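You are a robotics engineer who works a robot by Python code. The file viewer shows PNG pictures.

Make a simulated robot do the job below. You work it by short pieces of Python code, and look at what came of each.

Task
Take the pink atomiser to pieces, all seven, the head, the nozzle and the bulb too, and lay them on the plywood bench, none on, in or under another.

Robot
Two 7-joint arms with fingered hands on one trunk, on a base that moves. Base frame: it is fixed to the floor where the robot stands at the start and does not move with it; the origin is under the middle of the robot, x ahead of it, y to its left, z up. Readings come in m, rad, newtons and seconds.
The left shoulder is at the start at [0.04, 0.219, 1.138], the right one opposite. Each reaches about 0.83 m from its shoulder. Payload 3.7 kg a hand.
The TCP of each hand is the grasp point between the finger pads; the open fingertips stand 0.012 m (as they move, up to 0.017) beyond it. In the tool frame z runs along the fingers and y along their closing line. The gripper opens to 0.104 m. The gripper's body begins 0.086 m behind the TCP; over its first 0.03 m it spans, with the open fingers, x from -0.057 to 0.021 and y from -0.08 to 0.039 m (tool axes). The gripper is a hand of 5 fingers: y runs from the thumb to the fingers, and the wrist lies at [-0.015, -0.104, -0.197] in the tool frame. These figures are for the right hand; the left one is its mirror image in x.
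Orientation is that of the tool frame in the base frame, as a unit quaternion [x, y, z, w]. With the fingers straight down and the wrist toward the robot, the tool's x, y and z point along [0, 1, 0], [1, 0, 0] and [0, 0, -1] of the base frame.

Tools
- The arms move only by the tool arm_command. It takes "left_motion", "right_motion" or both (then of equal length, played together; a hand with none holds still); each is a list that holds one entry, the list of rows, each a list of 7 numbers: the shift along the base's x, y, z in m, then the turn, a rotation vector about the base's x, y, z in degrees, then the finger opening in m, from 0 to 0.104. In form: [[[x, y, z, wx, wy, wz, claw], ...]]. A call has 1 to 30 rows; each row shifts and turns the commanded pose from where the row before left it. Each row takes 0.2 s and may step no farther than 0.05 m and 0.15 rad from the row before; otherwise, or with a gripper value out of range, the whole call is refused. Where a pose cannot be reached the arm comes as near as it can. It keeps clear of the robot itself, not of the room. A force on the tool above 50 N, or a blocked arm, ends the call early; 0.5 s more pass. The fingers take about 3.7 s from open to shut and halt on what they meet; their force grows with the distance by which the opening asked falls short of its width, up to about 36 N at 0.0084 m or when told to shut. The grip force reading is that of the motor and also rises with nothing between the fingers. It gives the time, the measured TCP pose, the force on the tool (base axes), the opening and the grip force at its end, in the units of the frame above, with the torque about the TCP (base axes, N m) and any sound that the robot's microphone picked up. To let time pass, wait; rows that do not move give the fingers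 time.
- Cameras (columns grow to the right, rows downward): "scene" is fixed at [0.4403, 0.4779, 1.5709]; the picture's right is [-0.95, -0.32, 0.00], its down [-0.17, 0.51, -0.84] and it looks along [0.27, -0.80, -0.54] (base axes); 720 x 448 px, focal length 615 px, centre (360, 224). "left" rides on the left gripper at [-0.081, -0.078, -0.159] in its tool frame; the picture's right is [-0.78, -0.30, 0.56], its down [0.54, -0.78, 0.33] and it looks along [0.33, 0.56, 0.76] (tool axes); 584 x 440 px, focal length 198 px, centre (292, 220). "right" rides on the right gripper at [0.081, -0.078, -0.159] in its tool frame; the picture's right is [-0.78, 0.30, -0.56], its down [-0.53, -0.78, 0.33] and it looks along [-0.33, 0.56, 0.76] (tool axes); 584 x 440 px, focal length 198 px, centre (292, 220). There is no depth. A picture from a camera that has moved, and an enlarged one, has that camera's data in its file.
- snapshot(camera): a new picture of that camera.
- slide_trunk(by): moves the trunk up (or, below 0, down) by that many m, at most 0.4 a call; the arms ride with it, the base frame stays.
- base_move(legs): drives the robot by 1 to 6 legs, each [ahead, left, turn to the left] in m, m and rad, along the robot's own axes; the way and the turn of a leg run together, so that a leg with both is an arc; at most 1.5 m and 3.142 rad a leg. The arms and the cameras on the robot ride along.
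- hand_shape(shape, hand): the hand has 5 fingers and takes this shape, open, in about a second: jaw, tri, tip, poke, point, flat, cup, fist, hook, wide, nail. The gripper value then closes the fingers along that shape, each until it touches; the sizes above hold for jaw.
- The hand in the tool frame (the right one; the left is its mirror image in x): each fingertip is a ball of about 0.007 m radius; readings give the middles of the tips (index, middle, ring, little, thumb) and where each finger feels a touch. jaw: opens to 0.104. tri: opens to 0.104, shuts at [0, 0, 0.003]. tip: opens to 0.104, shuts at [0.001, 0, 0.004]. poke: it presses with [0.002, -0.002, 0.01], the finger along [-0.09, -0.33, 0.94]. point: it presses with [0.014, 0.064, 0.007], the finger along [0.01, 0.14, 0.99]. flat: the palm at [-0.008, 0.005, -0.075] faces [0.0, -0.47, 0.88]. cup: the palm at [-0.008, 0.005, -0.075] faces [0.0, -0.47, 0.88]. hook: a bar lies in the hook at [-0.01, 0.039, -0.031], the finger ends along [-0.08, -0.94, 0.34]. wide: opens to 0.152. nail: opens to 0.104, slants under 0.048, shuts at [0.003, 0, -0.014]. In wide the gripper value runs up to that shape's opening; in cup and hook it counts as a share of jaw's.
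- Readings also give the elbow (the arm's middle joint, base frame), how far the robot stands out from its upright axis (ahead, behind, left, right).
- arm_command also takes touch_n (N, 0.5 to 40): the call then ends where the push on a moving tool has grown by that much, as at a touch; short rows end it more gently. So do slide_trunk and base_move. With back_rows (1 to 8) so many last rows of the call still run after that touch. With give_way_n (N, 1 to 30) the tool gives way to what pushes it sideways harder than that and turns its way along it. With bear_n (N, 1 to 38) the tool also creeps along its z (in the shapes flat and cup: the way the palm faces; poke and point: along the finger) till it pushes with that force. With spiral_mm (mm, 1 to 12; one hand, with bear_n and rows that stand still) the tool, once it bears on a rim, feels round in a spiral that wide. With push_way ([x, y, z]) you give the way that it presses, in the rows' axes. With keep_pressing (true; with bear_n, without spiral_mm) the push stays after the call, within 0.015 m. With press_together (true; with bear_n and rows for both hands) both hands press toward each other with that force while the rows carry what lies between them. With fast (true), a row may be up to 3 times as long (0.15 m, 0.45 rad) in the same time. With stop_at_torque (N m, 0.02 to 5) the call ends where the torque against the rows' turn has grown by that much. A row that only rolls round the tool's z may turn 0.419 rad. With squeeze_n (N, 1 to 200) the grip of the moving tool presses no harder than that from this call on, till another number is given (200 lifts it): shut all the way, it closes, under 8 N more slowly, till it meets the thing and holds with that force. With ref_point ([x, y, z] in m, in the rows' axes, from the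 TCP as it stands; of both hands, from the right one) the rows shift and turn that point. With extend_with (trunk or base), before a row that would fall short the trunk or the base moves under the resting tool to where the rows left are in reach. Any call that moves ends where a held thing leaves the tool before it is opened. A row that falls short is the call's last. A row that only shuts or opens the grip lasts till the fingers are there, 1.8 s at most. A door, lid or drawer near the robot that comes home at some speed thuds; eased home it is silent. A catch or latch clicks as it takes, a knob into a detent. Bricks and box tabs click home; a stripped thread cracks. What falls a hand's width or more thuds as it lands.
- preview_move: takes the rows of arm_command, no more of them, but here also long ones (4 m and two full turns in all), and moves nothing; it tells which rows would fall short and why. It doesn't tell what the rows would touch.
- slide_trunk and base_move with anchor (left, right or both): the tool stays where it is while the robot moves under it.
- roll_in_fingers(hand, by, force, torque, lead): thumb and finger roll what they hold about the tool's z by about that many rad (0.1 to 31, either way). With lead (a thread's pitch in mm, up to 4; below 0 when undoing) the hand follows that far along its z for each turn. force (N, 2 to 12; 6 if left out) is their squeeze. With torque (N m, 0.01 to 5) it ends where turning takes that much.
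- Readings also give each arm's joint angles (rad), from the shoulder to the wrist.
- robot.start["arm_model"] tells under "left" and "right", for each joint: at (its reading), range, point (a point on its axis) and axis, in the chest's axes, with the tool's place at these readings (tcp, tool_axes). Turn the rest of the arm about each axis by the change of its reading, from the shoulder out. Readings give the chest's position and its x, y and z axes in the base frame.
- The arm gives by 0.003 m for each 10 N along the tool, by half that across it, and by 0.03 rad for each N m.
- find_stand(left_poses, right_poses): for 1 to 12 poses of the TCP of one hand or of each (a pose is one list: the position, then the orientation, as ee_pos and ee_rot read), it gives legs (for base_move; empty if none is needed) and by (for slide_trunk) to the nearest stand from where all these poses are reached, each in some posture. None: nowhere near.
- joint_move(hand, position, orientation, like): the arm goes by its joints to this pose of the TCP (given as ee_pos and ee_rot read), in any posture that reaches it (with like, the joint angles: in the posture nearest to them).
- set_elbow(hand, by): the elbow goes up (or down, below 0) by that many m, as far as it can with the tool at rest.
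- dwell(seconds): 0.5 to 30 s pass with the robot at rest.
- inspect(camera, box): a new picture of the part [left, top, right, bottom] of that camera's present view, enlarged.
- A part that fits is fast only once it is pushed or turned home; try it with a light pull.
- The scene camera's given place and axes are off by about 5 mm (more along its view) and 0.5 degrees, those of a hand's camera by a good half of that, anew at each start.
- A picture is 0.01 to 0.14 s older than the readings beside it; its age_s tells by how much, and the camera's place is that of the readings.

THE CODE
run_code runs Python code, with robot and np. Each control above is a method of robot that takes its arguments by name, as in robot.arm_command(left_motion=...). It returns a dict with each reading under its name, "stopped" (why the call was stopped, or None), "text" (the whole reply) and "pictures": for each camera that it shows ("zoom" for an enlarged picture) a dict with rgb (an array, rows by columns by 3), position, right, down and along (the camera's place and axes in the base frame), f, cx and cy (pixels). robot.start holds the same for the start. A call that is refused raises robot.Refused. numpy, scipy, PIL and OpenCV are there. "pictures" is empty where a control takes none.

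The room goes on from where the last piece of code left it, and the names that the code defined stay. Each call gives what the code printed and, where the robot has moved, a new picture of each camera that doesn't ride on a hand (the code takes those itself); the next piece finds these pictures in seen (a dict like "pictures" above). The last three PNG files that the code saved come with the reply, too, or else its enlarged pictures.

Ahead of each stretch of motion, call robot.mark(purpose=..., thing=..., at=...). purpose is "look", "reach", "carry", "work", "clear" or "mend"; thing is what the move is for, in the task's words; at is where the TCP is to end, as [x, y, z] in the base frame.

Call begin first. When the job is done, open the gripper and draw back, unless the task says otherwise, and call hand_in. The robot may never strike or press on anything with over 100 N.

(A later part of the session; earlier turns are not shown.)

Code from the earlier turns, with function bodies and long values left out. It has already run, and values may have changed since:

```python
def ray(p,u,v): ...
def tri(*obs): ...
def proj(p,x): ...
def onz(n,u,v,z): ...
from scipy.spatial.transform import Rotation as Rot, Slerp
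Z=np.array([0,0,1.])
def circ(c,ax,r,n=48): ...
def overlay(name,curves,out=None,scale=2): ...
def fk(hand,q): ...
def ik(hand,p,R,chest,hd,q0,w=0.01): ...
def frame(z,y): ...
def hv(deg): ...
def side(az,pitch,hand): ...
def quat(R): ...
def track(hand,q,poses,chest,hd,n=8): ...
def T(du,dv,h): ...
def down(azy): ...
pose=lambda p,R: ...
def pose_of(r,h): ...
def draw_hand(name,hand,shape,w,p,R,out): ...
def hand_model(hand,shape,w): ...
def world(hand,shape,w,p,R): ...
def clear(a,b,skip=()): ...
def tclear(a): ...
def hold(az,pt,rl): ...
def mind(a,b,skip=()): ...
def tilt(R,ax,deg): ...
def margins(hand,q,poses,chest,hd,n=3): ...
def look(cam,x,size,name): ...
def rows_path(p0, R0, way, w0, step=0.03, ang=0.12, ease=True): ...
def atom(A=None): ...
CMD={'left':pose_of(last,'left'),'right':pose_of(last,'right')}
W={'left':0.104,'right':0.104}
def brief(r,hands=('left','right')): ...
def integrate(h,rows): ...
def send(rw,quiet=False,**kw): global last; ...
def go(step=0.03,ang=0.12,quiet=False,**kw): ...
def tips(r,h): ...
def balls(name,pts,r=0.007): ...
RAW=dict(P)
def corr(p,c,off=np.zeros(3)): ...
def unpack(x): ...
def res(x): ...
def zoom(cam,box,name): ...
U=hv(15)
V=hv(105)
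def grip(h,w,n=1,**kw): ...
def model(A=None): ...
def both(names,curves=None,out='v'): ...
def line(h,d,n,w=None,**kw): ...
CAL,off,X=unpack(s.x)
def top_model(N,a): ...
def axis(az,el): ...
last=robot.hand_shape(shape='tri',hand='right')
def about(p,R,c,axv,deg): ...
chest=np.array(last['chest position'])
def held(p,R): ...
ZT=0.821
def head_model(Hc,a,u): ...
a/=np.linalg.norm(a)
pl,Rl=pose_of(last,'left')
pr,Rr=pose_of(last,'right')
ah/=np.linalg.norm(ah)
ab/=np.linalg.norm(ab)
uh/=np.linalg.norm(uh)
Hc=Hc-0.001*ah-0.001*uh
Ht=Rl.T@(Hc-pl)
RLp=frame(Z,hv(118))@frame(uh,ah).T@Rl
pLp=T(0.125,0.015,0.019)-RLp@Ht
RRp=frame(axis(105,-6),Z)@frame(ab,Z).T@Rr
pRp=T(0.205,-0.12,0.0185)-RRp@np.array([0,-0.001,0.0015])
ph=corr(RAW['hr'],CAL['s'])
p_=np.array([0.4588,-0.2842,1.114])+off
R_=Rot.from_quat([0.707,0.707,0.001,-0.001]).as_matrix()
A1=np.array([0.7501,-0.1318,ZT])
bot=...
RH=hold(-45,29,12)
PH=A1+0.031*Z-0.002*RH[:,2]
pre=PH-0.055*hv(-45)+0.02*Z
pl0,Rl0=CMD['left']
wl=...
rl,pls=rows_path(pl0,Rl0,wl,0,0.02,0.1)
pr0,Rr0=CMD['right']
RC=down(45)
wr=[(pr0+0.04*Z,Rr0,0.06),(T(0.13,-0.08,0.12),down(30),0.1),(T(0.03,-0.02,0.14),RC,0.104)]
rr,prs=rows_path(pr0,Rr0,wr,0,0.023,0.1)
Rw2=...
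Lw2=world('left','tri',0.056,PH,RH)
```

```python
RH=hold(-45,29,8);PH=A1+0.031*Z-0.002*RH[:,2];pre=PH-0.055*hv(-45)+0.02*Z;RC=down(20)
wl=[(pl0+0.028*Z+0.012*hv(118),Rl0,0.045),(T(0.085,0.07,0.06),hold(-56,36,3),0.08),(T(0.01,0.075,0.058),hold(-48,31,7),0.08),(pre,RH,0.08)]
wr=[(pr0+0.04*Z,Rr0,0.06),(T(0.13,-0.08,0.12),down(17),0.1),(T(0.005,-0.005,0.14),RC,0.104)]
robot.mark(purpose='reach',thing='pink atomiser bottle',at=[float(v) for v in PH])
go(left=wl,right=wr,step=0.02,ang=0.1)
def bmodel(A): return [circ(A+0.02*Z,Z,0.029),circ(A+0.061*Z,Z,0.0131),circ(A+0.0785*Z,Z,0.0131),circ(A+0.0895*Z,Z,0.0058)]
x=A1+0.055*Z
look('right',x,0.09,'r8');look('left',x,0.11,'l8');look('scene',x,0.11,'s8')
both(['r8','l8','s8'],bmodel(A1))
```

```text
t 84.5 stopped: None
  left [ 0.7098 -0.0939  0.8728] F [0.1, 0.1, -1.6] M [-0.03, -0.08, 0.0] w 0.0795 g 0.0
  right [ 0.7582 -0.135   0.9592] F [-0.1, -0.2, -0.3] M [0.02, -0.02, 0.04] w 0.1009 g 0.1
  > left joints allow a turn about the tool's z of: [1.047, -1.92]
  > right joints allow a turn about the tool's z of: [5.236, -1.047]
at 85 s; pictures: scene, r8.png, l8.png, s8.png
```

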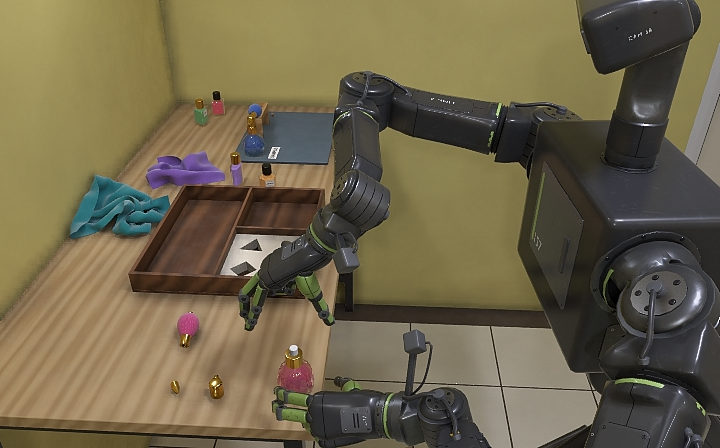

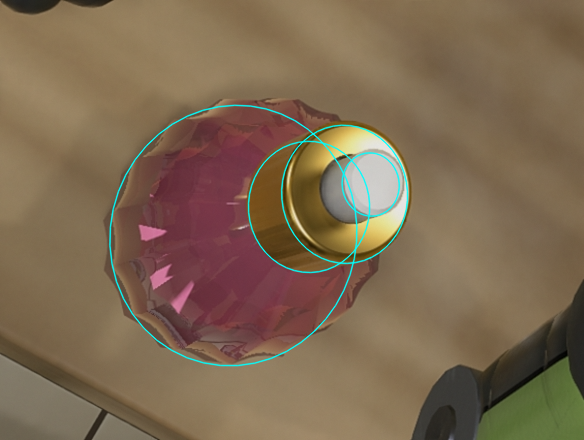

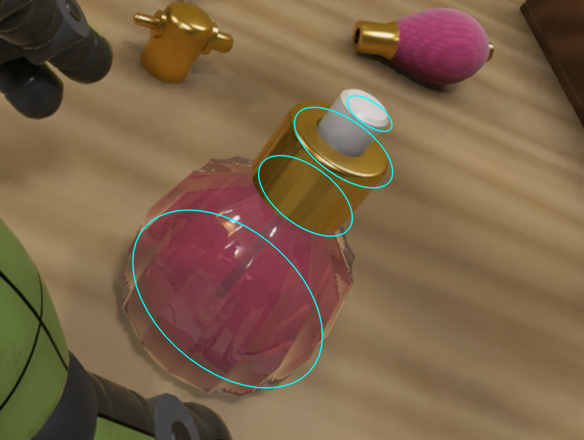

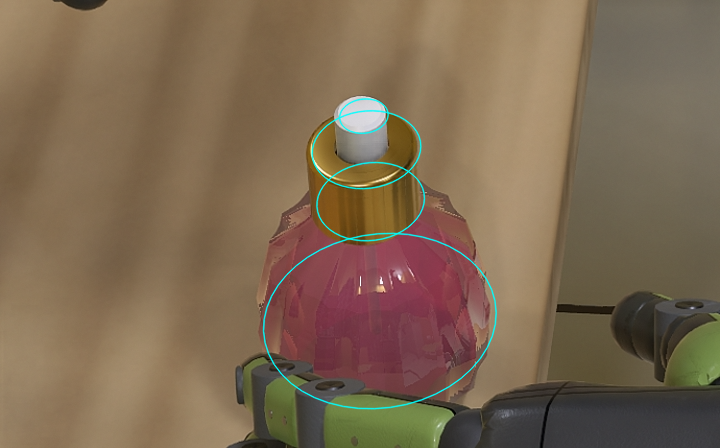

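```python
A1=np.array([0.7507,-0.1312,ZT]);PH=A1+0.0305*Z-0.002*RH[:,2]
go(left=[(PH-0.018*hv(-45)+0.007*Z,RH,0.08),(PH,RH,0.075)],step=0.012)
if not last['stopped']:
    grip('left',0.0,1,squeeze_n=30)
    robot.mark(purpose='reach',thing='collar',at=[float(v) for v in A1+0.074*Z])
    last=robot.hand_shape(shape='tip',hand='right');W['right']=0.104
    go(left=[(PH-0.002*Z,RH,0.0)],right=[(A1+0.1*Z,RC,0.044)],step=0.005)
x=A1+0.075*Z
look('right',x,0.08,'r8');look('left',x,0.09,'l8');look('scene',x,0.11,'s8')
both(['r8','l8','s8'],bmodel(A1))
```

```text
t 86.3 stopped: None
  left [ 0.7492 -0.1321  0.8522] F [-0.6, -0.3, -0.8] M [-0.02, 0.0, -0.02] w 0.0751 g 0.0
  right [ 0.7581 -0.1352  0.9592] F [0.0, -0.1, -0.8] M [0.0, -0.01, -0.02] w 0.1009 g 0.0
  > left joints allow a turn about the tool's z of: [3.491, -2.094]
t 88.1 stopped: None
  left [ 0.7497 -0.1328  0.8525] F [0.2, -0.4, 1.3] M [-0.05, 0.02, -0.03] w 0.0437 g 30.0
  right [ 0.7583 -0.1352  0.9592] F [0.5, 0.6, 0.1] M [0.01, 0.03, -0.01] w 0.1009 g 0.0
  > left_mean force: [0.08, 0.04, 0.33]
  > left_touch: [[-0.008, 0.0256, 0.0033], [0.0086, 0.0291, 0.0041], -, -, [0.0016, -0.0291, 0.002]]
  > right_mean force: [-0.05, -0.1, -0.1]
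  > left joints allow a turn about the tool's z of: [3.491, -2.094]
t 91.9 stopped: None
  left [ 0.7493 -0.133   0.852 ] F [0.1, 0.2, 5.6] M [-0.09, 0.1, 0.02] w 0.0434 g 30.0
  right [ 0.7515 -0.1311  0.9205] F [-0.2, -0.8, -0.5] M [0.0, 0.04, -0.03] w 0.0427 g 0.0
  > left_touch: [[-0.0085, 0.0261, 0.0025], [0.0082, 0.0291, 0.004], -, -, [0.0015, -0.028, 0.0017]]
  > left joints allow a turn about the tool's z of: [3.491, -2.094]
  > right joints allow a turn about the tool's z of: [5.236, -1.047]
at 92 s; pictures: scene, r8.png, l8.png, s8.png
```

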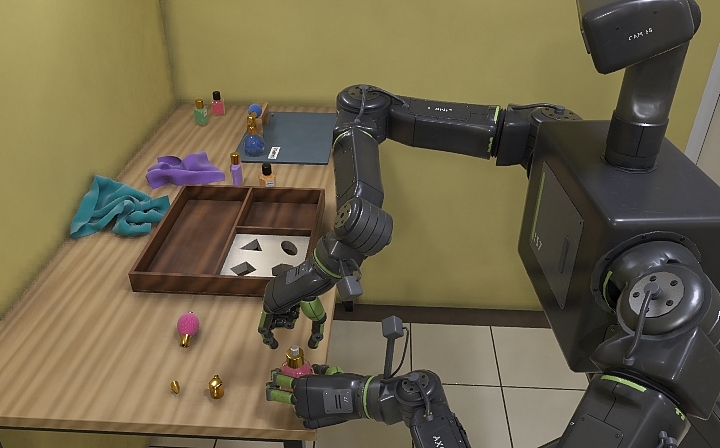

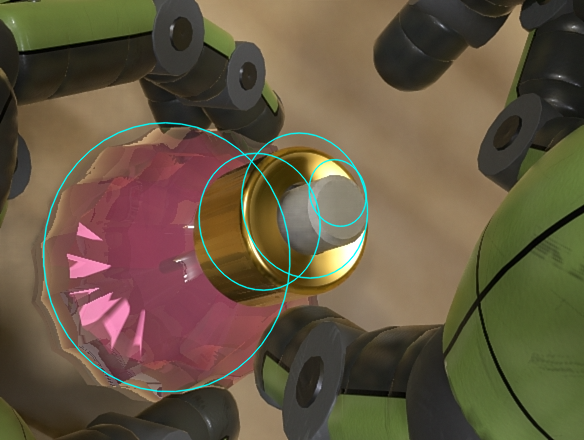

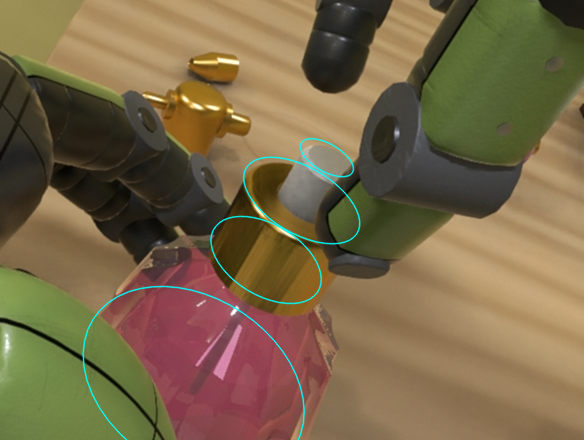

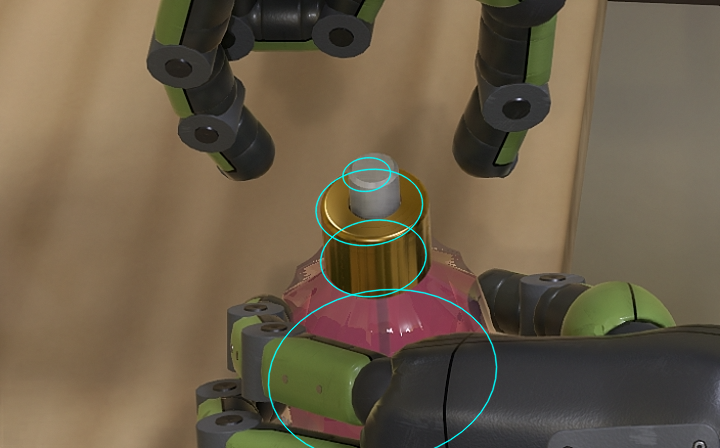

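```python
c1=onz('r8',306,219,ZT+0.0785);print(c1,tri(('r8',338,208),('s8',375,171)),onz('r8',338,208,ZT+0.0897))
A2=np.array([c1[0],c1[1],ZT])
PC=A2+0.0748*Z
go(right=[(PC,RC,0.036)],step=0.01)
pr,Rr=pose_of(last,'right');print(Rr.T@(A2+0.071*Z-pr),last['right_fingertips'])
look('right',x,0.08,'r8');look('left',x,0.09,'l8');look('scene',x,0.11,'s8')
both(['r8','l8','s8'],bmodel(A2))
```

```text
[ 0.7486 -0.1331  0.8995] (array([ 0.7493, -0.1333,  0.9099]), [0.0002, 0.0002]) [ 0.7486 -0.133   0.9107]
t 93.1 stopped: None
  left [ 0.7493 -0.133   0.8521] F [-0.4, 0.5, 5.1] M [-0.09, 0.07, 0.03] w 0.0434 g 29.9
  right [ 0.7497 -0.134   0.896 ] F [-0.5, 0.1, -0.2] M [0.03, -0.04, 0.01] w 0.0352 g 0.1
  > left_touch: [[-0.0092, 0.0262, 0.0032], [0.0083, 0.0291, 0.0046], -, -, [0.0012, -0.0277, 0.0024]]
  > right joints allow a turn about the tool's z of: [5.236, -1.047]
[ 0.0012 -0.0007  0.004 ] [[-0.0002, 0.0253, 0.0041], [-0.0087, -0.0044, -0.0477], [-0.0246, -0.0071, -0.0543], [-0.0374, -0.0072, -0.0608], [-0.0006, -0.026, 0.0032]]
at 93 s; pictures: scene, r8.png, l8.png, s8.png
```

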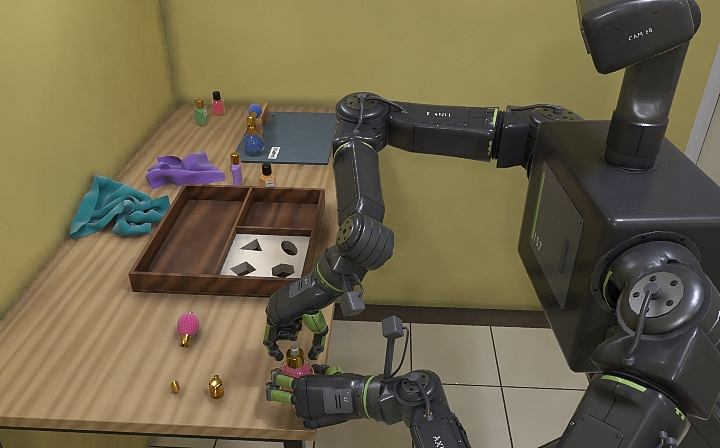

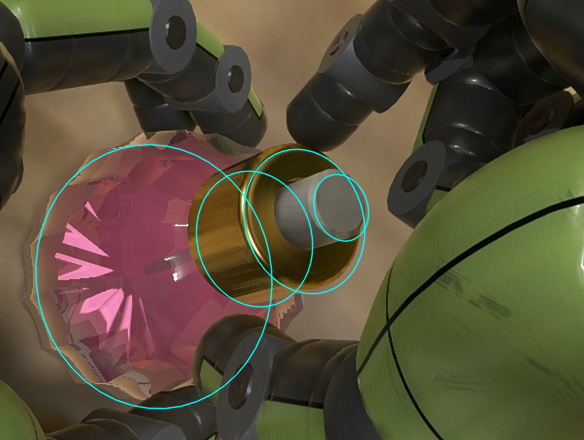

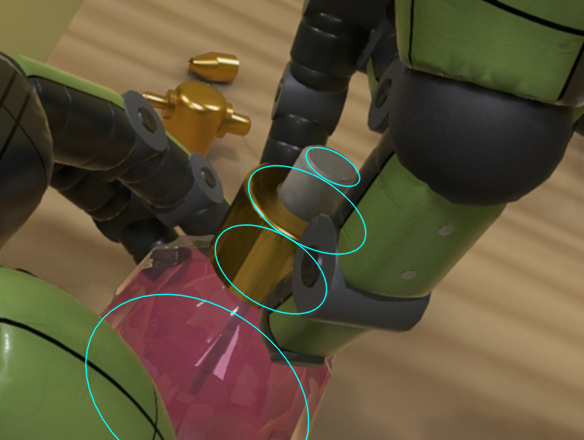

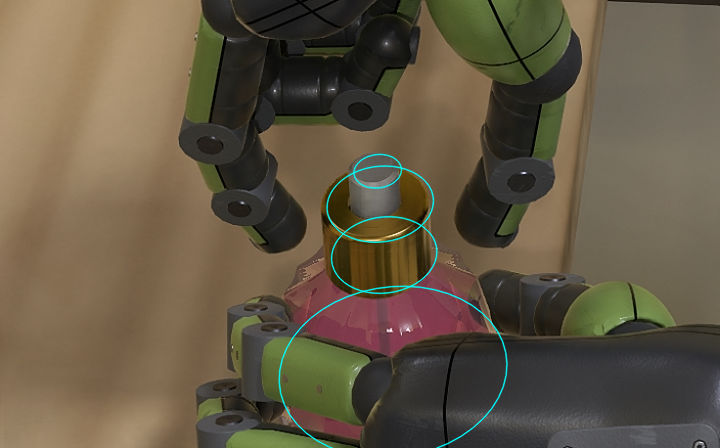

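```python
line('right',0.0018*RC[:,0],1,w=0.032,quiet=True)
pr,Rr=pose_of(last,'right');print(Rr.T@(A2+0.071*Z-pr))
robot.mark(purpose='work',thing='collar',at=[float(v) for v in PC+0.006*Z])
last=robot.roll_in_fingers(hand='right',by=-3.2,force=9,lead=-2.5);brief(last);CMD['right']=(pose_of(last,'right')[0],RC)
look('right',x,0.07,'r8');look('left',x,0.07,'l8');look('scene',x,0.08,'s8')
```

```text
[-0.0021 -0.0003  0.0039]
t 110.7 stopped: None
  left [ 0.7494 -0.1327  0.8529] F [0.3, -0.2, 2.6] M [-0.05, 0.05, 0.0] w 0.0431 g 29.8
  right [ 0.7487 -0.1313  0.8982] F [0.9, -0.5, 0.5] M [0.01, -0.03, -0.01] w 0.0298 g 0.0
  > left_mean force: [0.29, 0.47, 2.63]
  > left_touch: [[-0.0079, 0.0267, 0.0029], [0.0084, 0.0296, 0.005], -, -, [0.0005, -0.0286, 0.0016]]
  > right_mean force: [0.44, -0.22, -0.26]
  > fingers rolled: -3.194
  > strokes: 2
at 111 s; pictures: scene, r8.png, l8.png, s8.png
```

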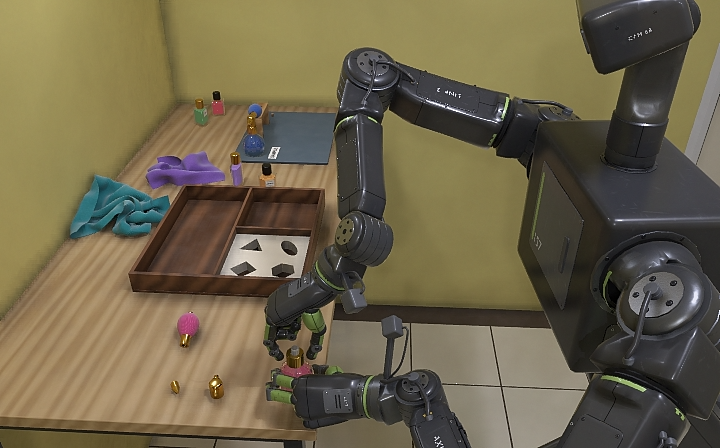

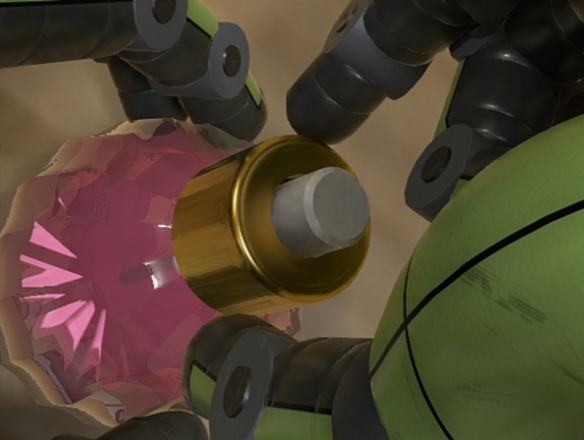

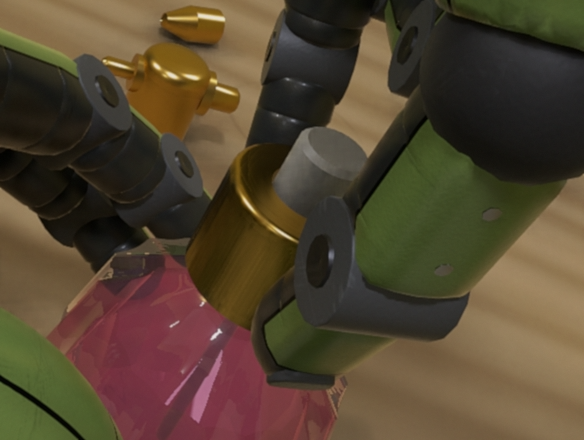

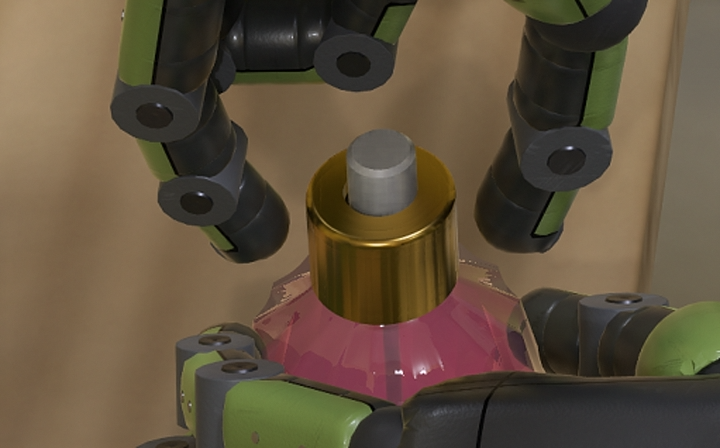

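```python
print(last['right_joint angles'],last['right_elbow'])
print('stem',tri(('r8',336,207),('l8',332,153),('s8',381,153)))
print('collar',tri(('r8',302,213),('s8',380,194)))
print('collar low edge',tri(('r8',246,241),('s8',387,279)))
pr,Rr=pose_of(last,'right');print(np.degrees(Rot.from_matrix(Rr@RC.T).as_rotvec()))
A3=np.array([0.7488,-0.1322,ZT])
both(['r8','l8','s8'],bmodel(A3))
```

```text
[1.878, 0.23, -2.044, 1.92, -2.112, 1.197, -1.279] [0.737, -0.4372, 1.2241]
stem (array([ 0.7484, -0.1322,  0.9095]), [0.0005, 0.0007, 0.0011])
collar (array([ 0.7489, -0.1317,  0.9005]), [0.0006, 0.0006])
collar low edge (array([ 0.7504, -0.1337,  0.8775]), [0.0001, 0.0001])
[ 0.0939 -0.0658  1.8568]
at 111 s; pictures: r8.png, l8.png, s8.png
```

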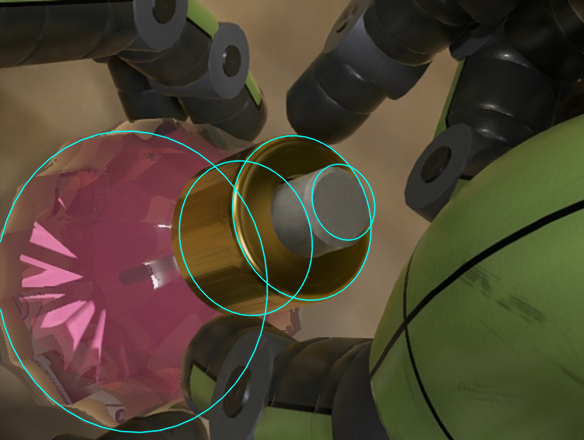

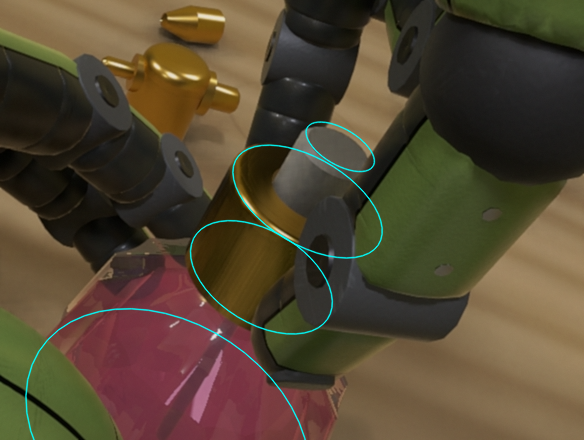

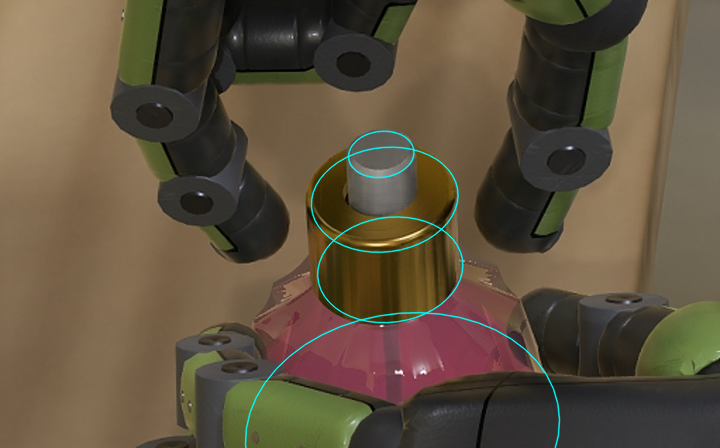

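```python
last=robot.roll_in_fingers(hand='right',by=-13,force=9,lead=-2.5);brief(last);CMD['right']=pose_of(last,'right')
pr,Rr=pose_of(last,'right');print(np.degrees(Rot.from_matrix(Rr@RC.T).as_rotvec()),last['right_joint angles'])
look('right',x,0.08,'r8');look('left',x,0.08,'l8');look('scene',x,0.09,'s8')
```

```text
t 161.3 stopped: it has come off its thread and is still held
  left [ 0.7499 -0.1339  0.8535] F [-0.4, -0.5, 0.0] M [-0.01, 0.05, 0.01] w 0.0421 g 30.3
  right [ 0.748  -0.1328  0.9067] F [-0.7, -0.4, 0.2] M [0.0, 0.02, -0.01] w 0.0231 g 8.8
  > left_touch: [[-0.0085, 0.0251, 0.0033], [0.0083, 0.0293, 0.0035], -, -, [0.0001, -0.0282, 0.0032]]
  > right_touch: [[-0.0003, 0.014, 0.0032], -, -, -, [0.0002, -0.0121, 0.0028]]
  > fingers rolled: -13.003
  > strokes: 5
  > stopped: it has come off its thread and is still held
[-0.1802 -0.8623 27.6942] [1.908, 0.365, -2.073, 1.963, -2.147, 0.883, -1.714]
at 161 s; pictures: scene, r8.png, l8.png, s8.png
```

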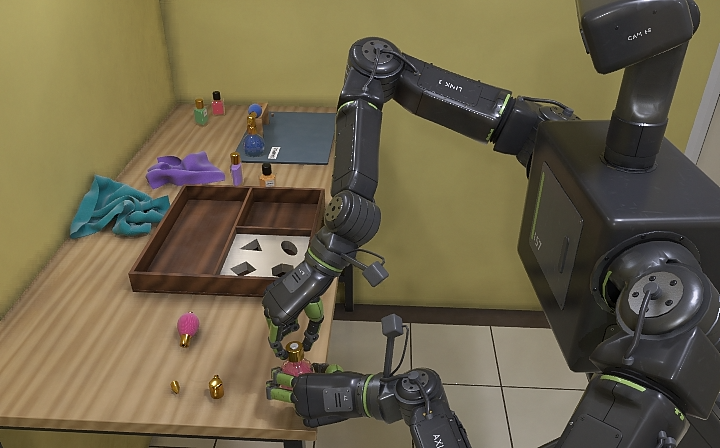

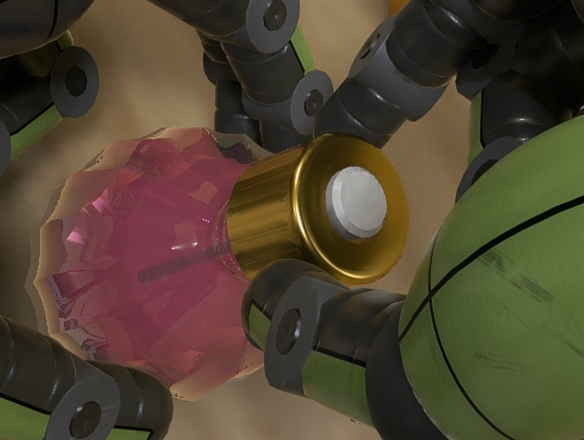

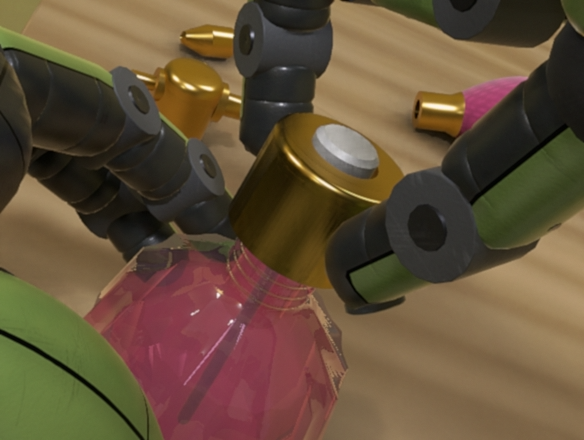

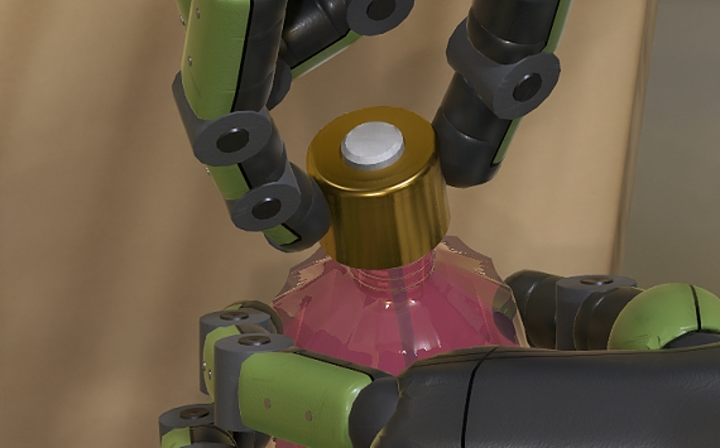

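```python
W['right']=0.0
robot.mark(purpose='carry',thing='collar',at=[float(v) for v in T(0.135,-0.05,0.014)])
line('right',0.03*Z,8,w=0.0,squeeze_n=9,touch_n=4)
x=A1+0.088*Z
look('right',x,0.08,'r8');look('left',x,0.08,'l8');look('scene',x,0.09,'s8')
```

```text
t 163.3 stopped: None
  left [ 0.7498 -0.1339  0.8536] F [0.0, 0.6, -0.2] M [-0.03, 0.03, -0.01] w 0.042 g 30.0
  right [ 0.7488 -0.1327  0.9374] F [0.3, 0.5, 0.4] M [-0.02, -0.03, 0.0] w 0.0231 g 9.3
  > left_touch: [[-0.0079, 0.0248, 0.0036], [0.0098, 0.0296, 0.0038], -, -, [0.0014, -0.0276, 0.0031]]
  > right_touch: [[0.0003, 0.0138, 0.0032], -, -, -, [0.0001, -0.0116, 0.003]]
  > right joints allow a turn about the tool's z of: [5.76, -0.524]
at 163 s; pictures: scene, r8.png, l8.png, s8.png
```

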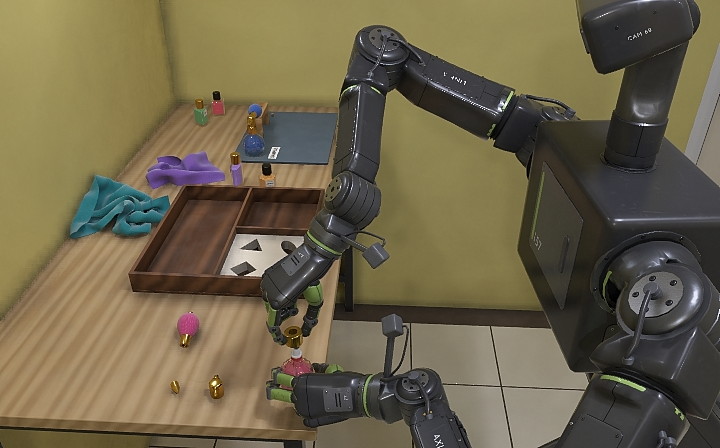

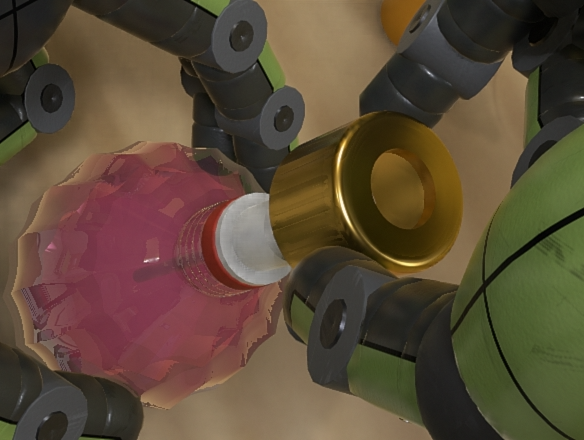

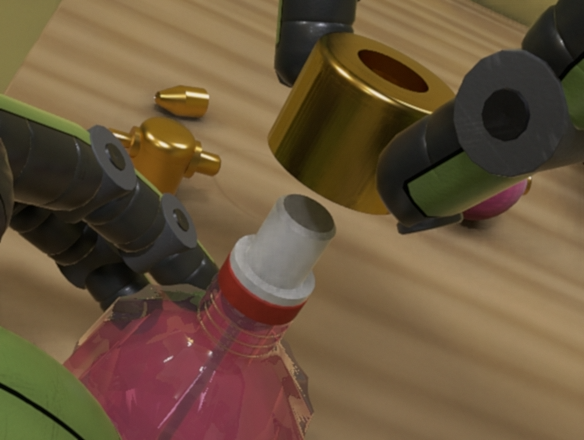

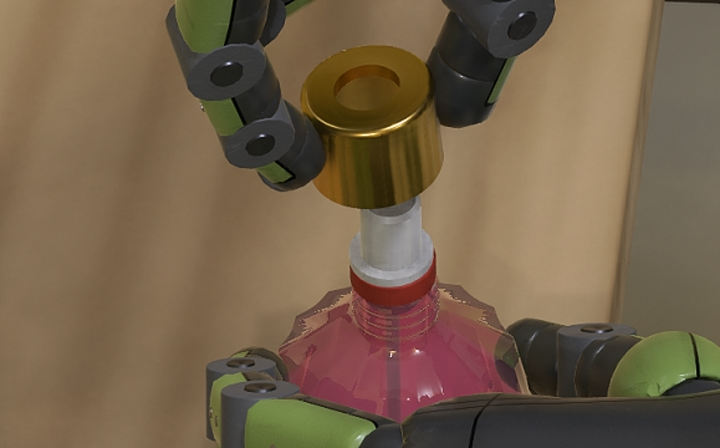

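```python
pr,Rr=pose_of(last,'right')
ct=tri(('r8',402,190),('l8',394,71),('s8',366,87));cb=tri(('r8',325,205),('l8',336,170),('s8',378,167));print(ct,cb)
st=tri(('l8',309,213),('s8',388,200));gk=tri(('l8',262,288),('s8',393,272),('r8',241,245));print('stem',st,'gasket',gk)
uc=ct[0]-cb[0];print(np.linalg.norm(uc));uc/=np.linalg.norm(uc);print('collar axis',uc,Rr.T@uc,'bottom in tool',Rr.T@(cb[0]-pr))
both(['r8','l8','s8'],[circ(ct[0],uc,0.0065),circ(ct[0]-0.002*uc,uc,0.0133),circ(ct[0]-0.019*uc,uc,0.0133),circ(gk[0],Z,0.009),circ(np.r_[gk[0][:2],ZT+0.02],Z,0.029)])
```

```text
(array([ 0.751 , -0.1341,  0.941 ]), [0.0003, 0.0005, 0.0005]) (array([ 0.7492, -0.1332,  0.9211]), [0.0009, 0.0008, 0.0004])
stem (array([ 0.7482, -0.134 ,  0.9116]), [0.0002, 0.0002]) gasket (array([ 0.7478, -0.1338,  0.892 ]), [0.0003, 0.0005, 0.0007])
0.02000149994375414
collar axis [ 0.09   -0.045   0.9949] [-0.1069  0.0397 -0.9935] bottom in tool [-0.0005 -0.0003  0.0163]
at 163 s; pictures: r8.png, l8.png, s8.png
```

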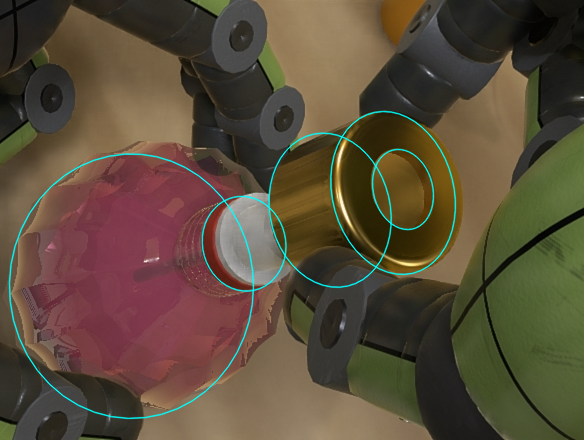

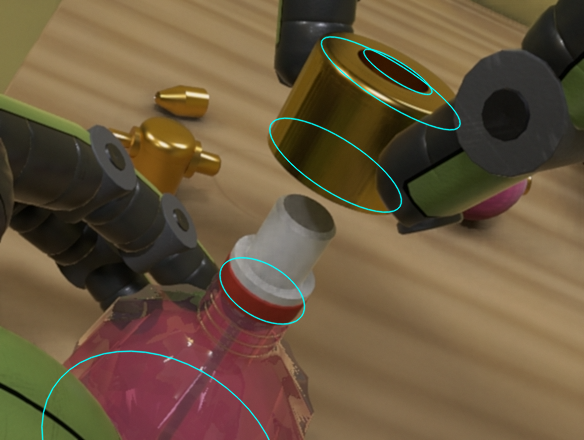

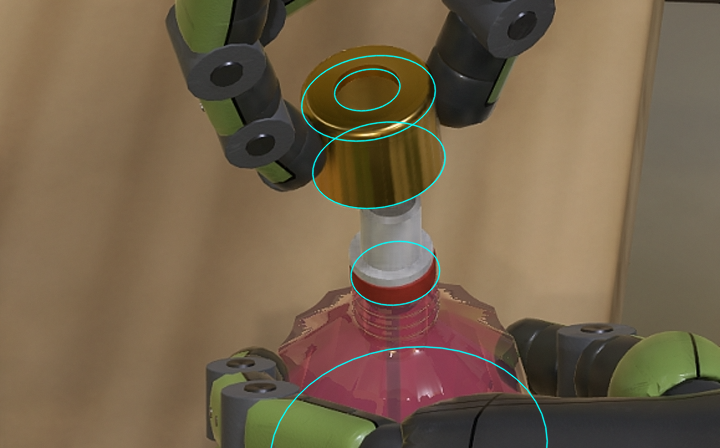

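```python
uct=np.array([-0.08,0.02,-1]);uct/=np.linalg.norm(uct)
Rp=down(25);Rp=Rot.align_vectors([Z],[Rp@uct])[0].as_matrix()@Rp
Pp=T(0.13,-0.06,0)-Rp@np.array([-0.0005,0,0.0155])
p0,R0=CMD['right']
wr=[(p0+0.045*U-0.02*V+0.002*Z,down(40),0.0),(Pp+0.035*Z-0.005*U,Rp,0.0),(Pp+0.005*Z,Rp,0.0)]
rr,_=rows_path(p0,R0,wr,0,0.018,0.09);print(robot.preview_move(right_motion=[rr])['text'])
send({'right':rr})
if not last['stopped']: line('right',-0.009*Z,6,touch_n=1.8)
look('right',Pp,0.08,'r8');look('left',Pp,0.08,'l8');look('scene',Pp,0.09,'s8')
```

```text
every row is in reach
right fingertips at the last pose, as now bent (base frame): [[0.908, -0.146, 0.838], [0.891, -0.159, 0.9], [0.895, -0.174, 0.908], [0.899, -0.185, 0.915], [0.876, -0.161, 0.839]]
t 166.0 stopped: None
  left [ 0.7498 -0.134   0.8536] F [-0.2, 0.1, 0.7] M [-0.02, 0.01, 0.0] w 0.0418 g 30.3
  right [ 0.8932 -0.154   0.8413] F [-0.1, 0.2, -0.7] M [-0.02, -0.01, -0.01] w 0.022 g 9.1
  > left_touch: [[-0.0071, 0.0248, 0.003], [0.0095, 0.0291, 0.0037], -, -, [0.0005, -0.0283, 0.0026]]
  > right_touch: [[0.0, 0.0135, 0.0037], -, -, -, [-0.0004, -0.0121, 0.0034]]
  > right joints allow a turn about the tool's z of: [1.571, -0.524]
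t 167.9 stopped: stopped in row 6 (right hand): the force on the tool changed by as much as was asked; the commanded pose now lies on the row's line, as far along as the tool got
  left [ 0.7498 -0.134   0.8536] F [1.2, -0.1, 0.4] M [-0.02, 0.01, 0.01] w 0.0418 g 29.4
  right [ 0.8927 -0.1514  0.835 ] F [-0.3, -0.3, 1.2] M [0.02, 0.01, 0.01] w 0.022 g 8.3
  > left_touch: [[-0.0069, 0.0254, 0.0029], [0.0082, 0.0296, 0.0037], -, -, [0.0018, -0.028, 0.0032]]
  > right_touch: [[0.0004, 0.014, 0.0035], -, -, -, [0.0008, -0.0124, 0.0034]]
  > right joints allow a turn about the tool's z of: [1.571, -0.524]
  > stopped in row 6 (right hand): the force on the tool changed by as much as was asked; the commanded pose now lies on the row's line, as far along as the tool got
at 168 s; pictures: scene, r8.png, l8.png, s8.png
```

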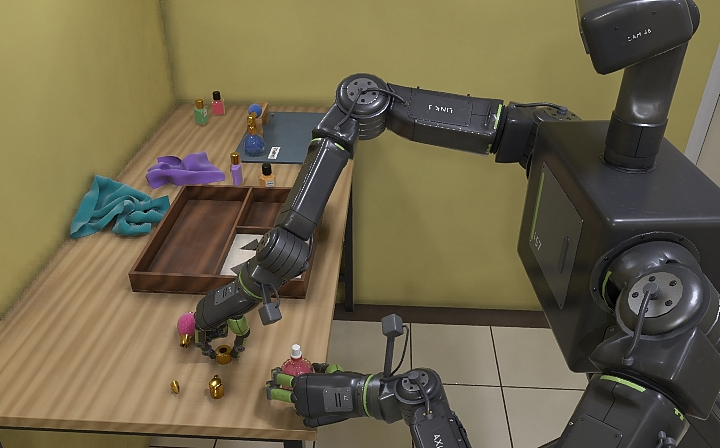

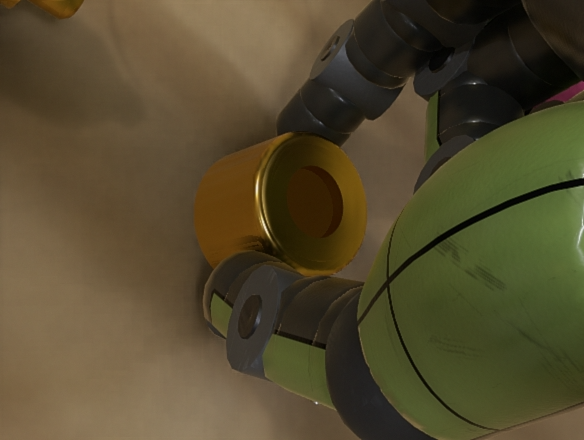

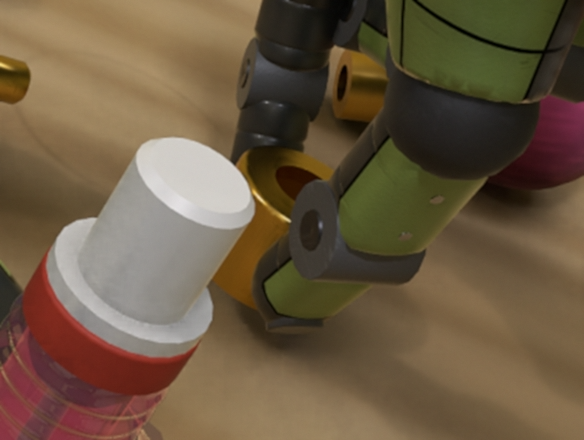

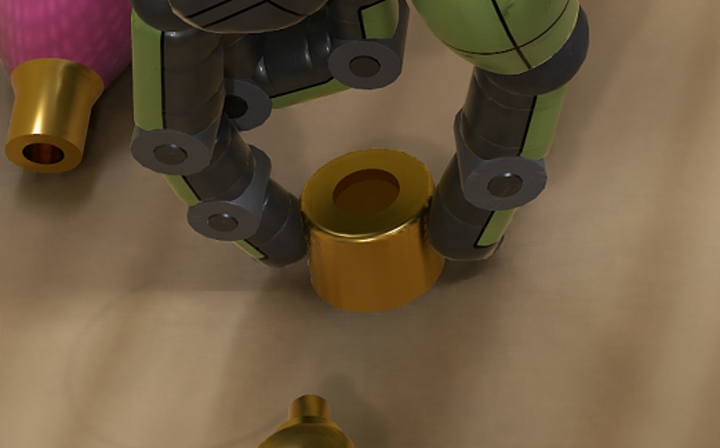

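```python
A3=np.array([0.7482,-0.1338,ZT]);G=A3+0.0838*Z
Lw2=world('left','tri',0.05,*pose_of(last,'left'))
bot=(np.array([A3+0.024*Z,A3+0.062*Z,T(0.125,0.015,0.017),T(0.19,0.012,0.006),T(0.21,-0.12,0.018),T(0.21,-0.09,0.01),T(0.13,-0.058,0.01)]),np.array([0.03,0.012,0.021,0.012,0.022,0.012,0.016]),['bottle','neck','head','noz','bulb','fer','collar'])
p0,R0=CMD['right']
for az,pt in ((105,45),(105,35),(90,35),(120,35)):
    RP=side(az,pt,'right');PP=G-0.0033*RP[:,2];pre=PP-0.025*RP[:,2]
    Rw2=world('right','tip',0.03,PP,RP);print(az,pt,clear(Rw2,Lw2),clear(Rw2,bot),tclear(Rw2),'lifted',clear(world('right','tip',0.012,PP+0.08*Z,RP),Lw2))
    rr,_=rows_path(p0,R0,[(p0+0.035*Z,R0,0.038),(T(0.05,-0.055,0.1),side(az,pt+15,'right'),0.03),(pre,RP,0.03),(PP,RP,0.03),(PP+0.08*Z,RP,0.03)],0,0.02,0.1)
    print(robot.preview_move(right_motion=[rr])['text'][:150])
    track('right',np.array(last['right_joint angles']),[('g',PP,RP)],chest,0.366)
```

```text
105 45 0.026 thumb/thumb 0.010 thumb/neck 0.073 curl lifted 0.079 thumb/palm
every row is in reach
right fingertips at the last pose, as now bent (base frame): [[0.765, -0.131, 0.984], [0.758, -0.185, 1.022], [0.761, -0.201, 1.
   right g [ 1.45  0.73 -1.81  2.13 -2.76  0.81 -0.84] err 0.000 max 0.000 elbow [ 0.73 -0.59  1.1 ] wrist [ 0.69 -0.31  1.04]
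105 35 0.026 thumb/thumb 0.010 thumb/neck 0.064 curl lifted 0.079 thumb/palm
every row is in reach
right fingertips at the last pose, as now bent (base frame): [[0.764, -0.131, 0.984], [0.76, -0.19, 1.013], [0.762, -0.205, 1.00
   right g [ 1.05  0.81 -1.44  2.12 -2.83  0.71 -0.99] err 0.000 max 0.000 elbow [ 0.7  -0.62  1.02] wrist [ 0.69 -0.33  1.01]
90 35 0.023 thumb/thumb 0.010 thumb/neck 0.064 curl lifted 0.077 thumb/palm
right hand would fall short: row 14, 15, 16 (row 14: joint 5 at its end (1 is at the shoulder); short by 0.01 m and 0.035 rad; another posture of the 
   right g [ 0.41  0.45 -0.68  2.18 -2.83  1.14 -1.52] err 0.099 max 0.099 elbow [ 0.6  -0.57  0.88] wrist [ 0.67 -0.32  1.02]
120 35 0.022 fing/fing 0.010 thumb/neck 0.064 curl lifted 0.080 thumb/palm
every row is in reach
right fingertips at the last pose, as now bent (base frame): [[0.762, -0.126, 0.984], [0.773, -0.185, 1.013], [0.779, -0.199, 1.
   right g [ 1.35  0.83 -1.74  1.96 -2.5   0.3  -1.24] err 0.000 max 0.000 elbow [ 0.72 -0.62  1.08] wrist [ 0.74 -0.34  1.01]
at 168 s; pictures: scene
```

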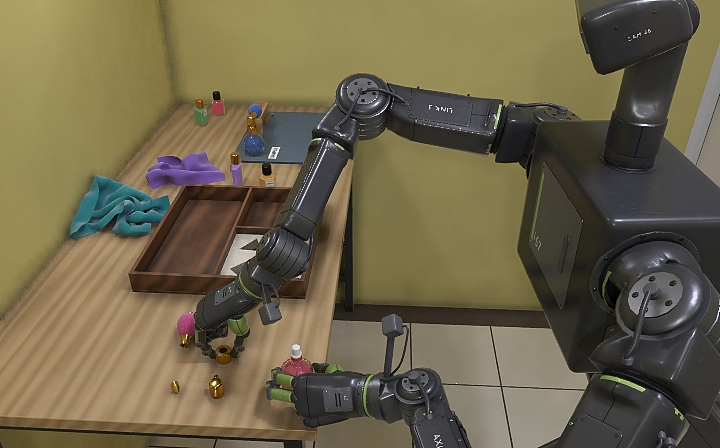

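```python
RP=side(112,38,'right');PP=G-0.0033*RP[:,2];pre=PP-0.02*RP[:,2]
robot.mark(purpose='clear',thing='collar',at=[float(v) for v in p0+0.035*Z])
grip('right',0.038,quiet=True)
robot.mark(purpose='reach',thing='pump with dip tube',at=[float(v) for v in PP])
go(right=[(p0+0.035*Z,R0,0.038),(T(0.05,-0.05,0.1),side(112,52,'right'),0.03),(pre,RP,0.028)],step=0.018,ang=0.1)
pr,Rr=pose_of(last,'right');print(pre-pr)
def pmodel(A): return [circ(A+0.0895*Z,Z,0.0062),circ(A+0.0755*Z,Z,0.009),circ(A+0.0695*Z,Z,0.009)]
look('right',G,0.07,'r8');look('left',G,0.07,'l8');look('scene',G,0.08,'s8')
tr=tips(last,'right')
both(['r8','l8','s8'],lambda n:pmodel(A3)+balls(n,[tr[0],tr[4]]))
```

```text
t 172.4 stopped: None
  left [ 0.7499 -0.1343  0.8539] F [-0.4, -1.0, 1.3] M [-0.03, 0.02, -0.02] w 0.0417 g 30.1
  right [ 0.7532 -0.1522  0.9187] F [0.4, -0.2, -0.4] M [0.02, -0.02, 0.03] w 0.0292 g 0.0
  > left_touch: [[-0.0067, 0.0245, 0.0032], [0.0095, 0.0277, 0.0036], -, -, [0.002, -0.0286, 0.0025]]
  > right joints allow a turn about the tool's z of: [6.283, -2.618]
[0.0019 0.0014 0.0004]
at 172 s; pictures: scene, r8.png, l8.png, s8.png
```

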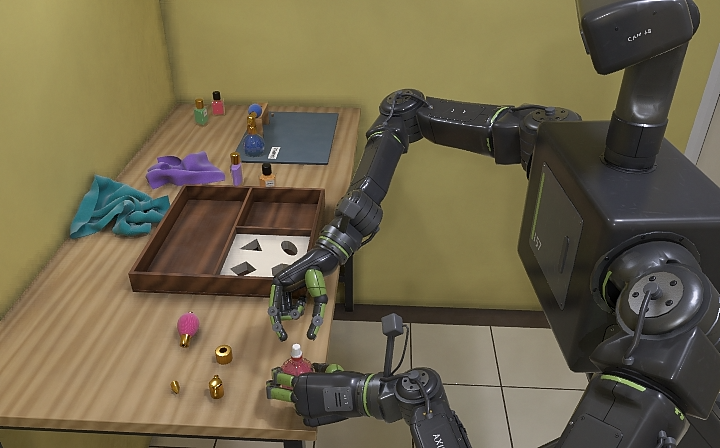

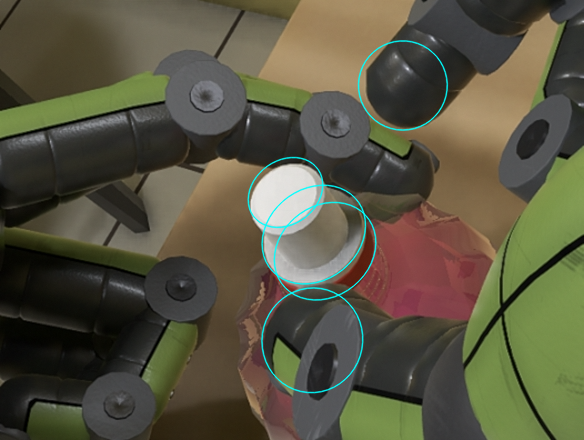

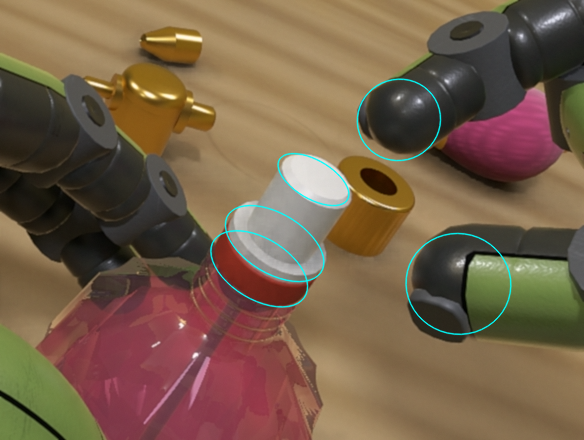

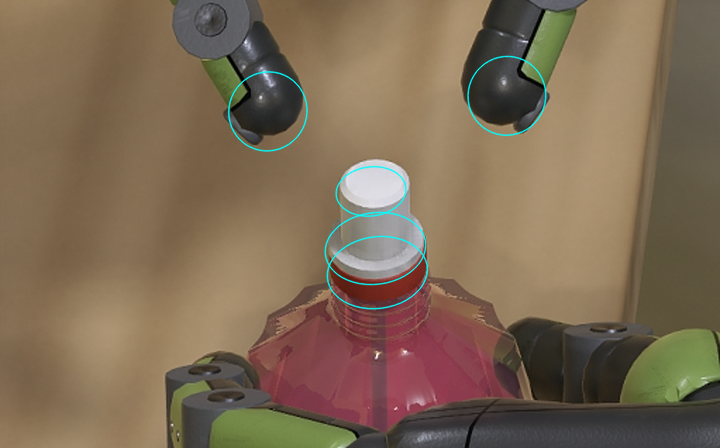

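```python
A3=np.array([0.7479,-0.1342,ZT]);G=A3+0.0838*Z;PP=G-0.0033*RP[:,2]
go(right=[(PP,RP,0.022)],step=0.007,quiet=True)
pr,Rr=pose_of(last,'right');e=PP-pr;print('err fwd/side/up',e@hv(112),e@hv(22),e[2])
d=0.6*e if np.linalg.norm(e)>0.0012 else 0*e
send({'right':[[float(v) for v in d]+[0,0,0,0.0],[0,0,0,0,0,0,0.0],[0,0,0,0,0,0,0.0]]},squeeze_n=5)
print(last['right_fingertips'])
look('right',G,0.07,'r8');look('left',G,0.07,'l8');look('scene',G,0.08,'s8')
```

```text
err fwd/side/up 0.0031537039887956594 0.0007070211412790288 0.00023168286857466747
t 174.7 stopped: None
  left [ 0.7499 -0.1343  0.8539] F [0.6, -0.3, 1.3] M [-0.03, 0.04, -0.02] w 0.0417 g 30.0
  right [ 0.7479 -0.1376  0.9064] F [-0.1, 0.7, -0.3] M [0.02, -0.01, 0.06] w 0.0094 g 5.2
  > left_mean force: [0.18, 0.13, 1.38]
  > left_touch: [[-0.007, 0.0253, 0.003], [0.0083, 0.0275, 0.0043], -, -, [0.003, -0.028, 0.0032]]
  > right_mean force: [-0.01, 0.28, 0.36]
  > right_touch: [[0.0008, 0.0073, 0.0043], -, -, -, [0.0003, -0.0063, 0.0036]]
  > right joints allow a turn about the tool's z of: [6.283, -2.618]
[[0.001, 0.0119, 0.0041], [-0.0079, -0.003, -0.0497], [-0.0247, -0.0074, -0.0577], [-0.0359, -0.0076, -0.062], [0.0002, -0.0105, 0.0029]]
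at 175 s; pictures: scene, r8.png, l8.png, s8.png
```

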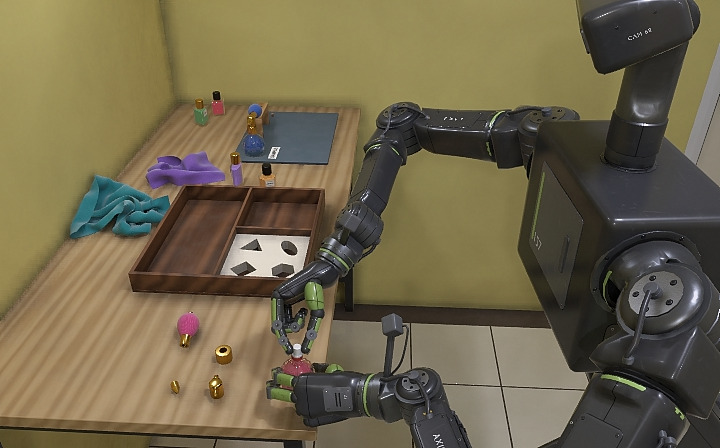

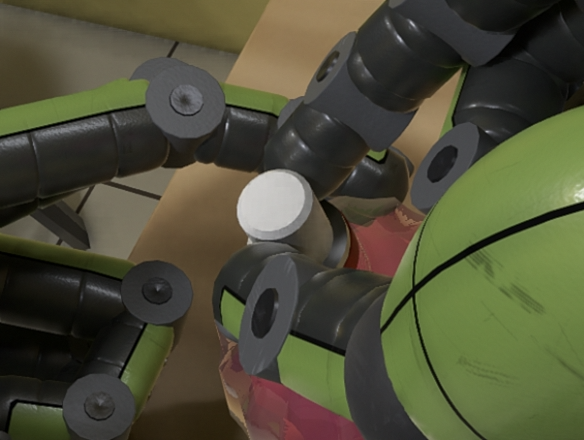

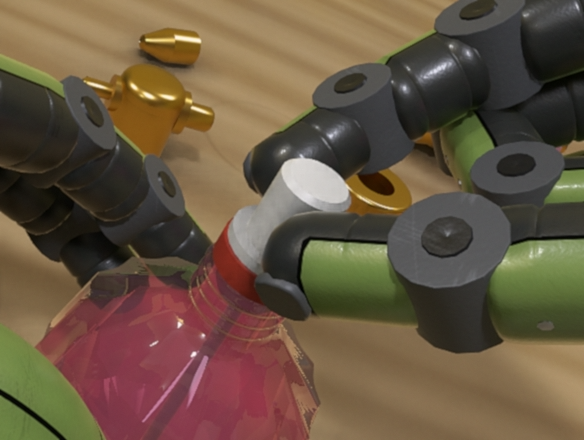

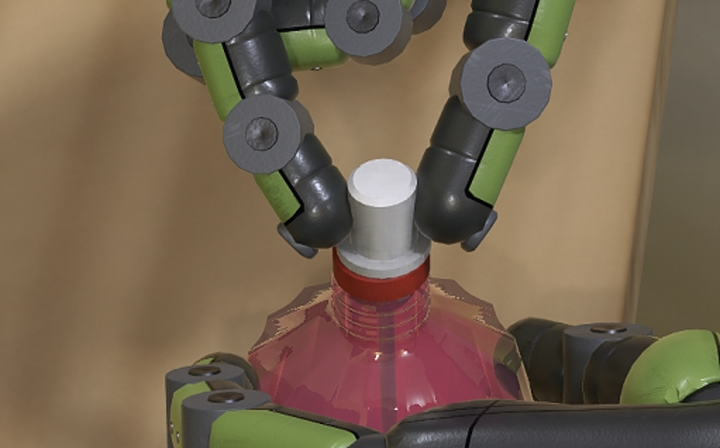

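```python
robot.mark(purpose='work',thing='pump with dip tube',at=[float(v) for v in PP+0.08*Z])
line('right',0.02*Z+0.0008*hv(22),7)
x=A3+0.07*Z
look('right',x,0.08,'r8');look('left',x,0.09,'l8');look('scene',x,0.1,'s8')
```

```text
t 176.6 stopped: None
  left [ 0.7499 -0.1344  0.8539] F [-0.3, -0.4, 1.5] M [-0.03, 0.04, -0.02] w 0.0417 g 30.3
  right [ 0.7489 -0.1369  0.9268] F [0.3, -0.2, -0.6] M [-0.02, 0.0, 0.03] w 0.0085 g 4.9
  > left_touch: [[-0.007, 0.025, 0.0034], [0.0094, 0.0275, 0.0041], -, -, [0.0022, -0.0279, 0.0026]]
  > right_touch: [[0.0004, 0.0076, 0.0035], -, -, -, [0.0011, -0.0057, 0.0039]]
  > right joints allow a turn about the tool's z of: [6.283, -2.618]
at 177 s; pictures: scene, r8.png, l8.png, s8.png
```

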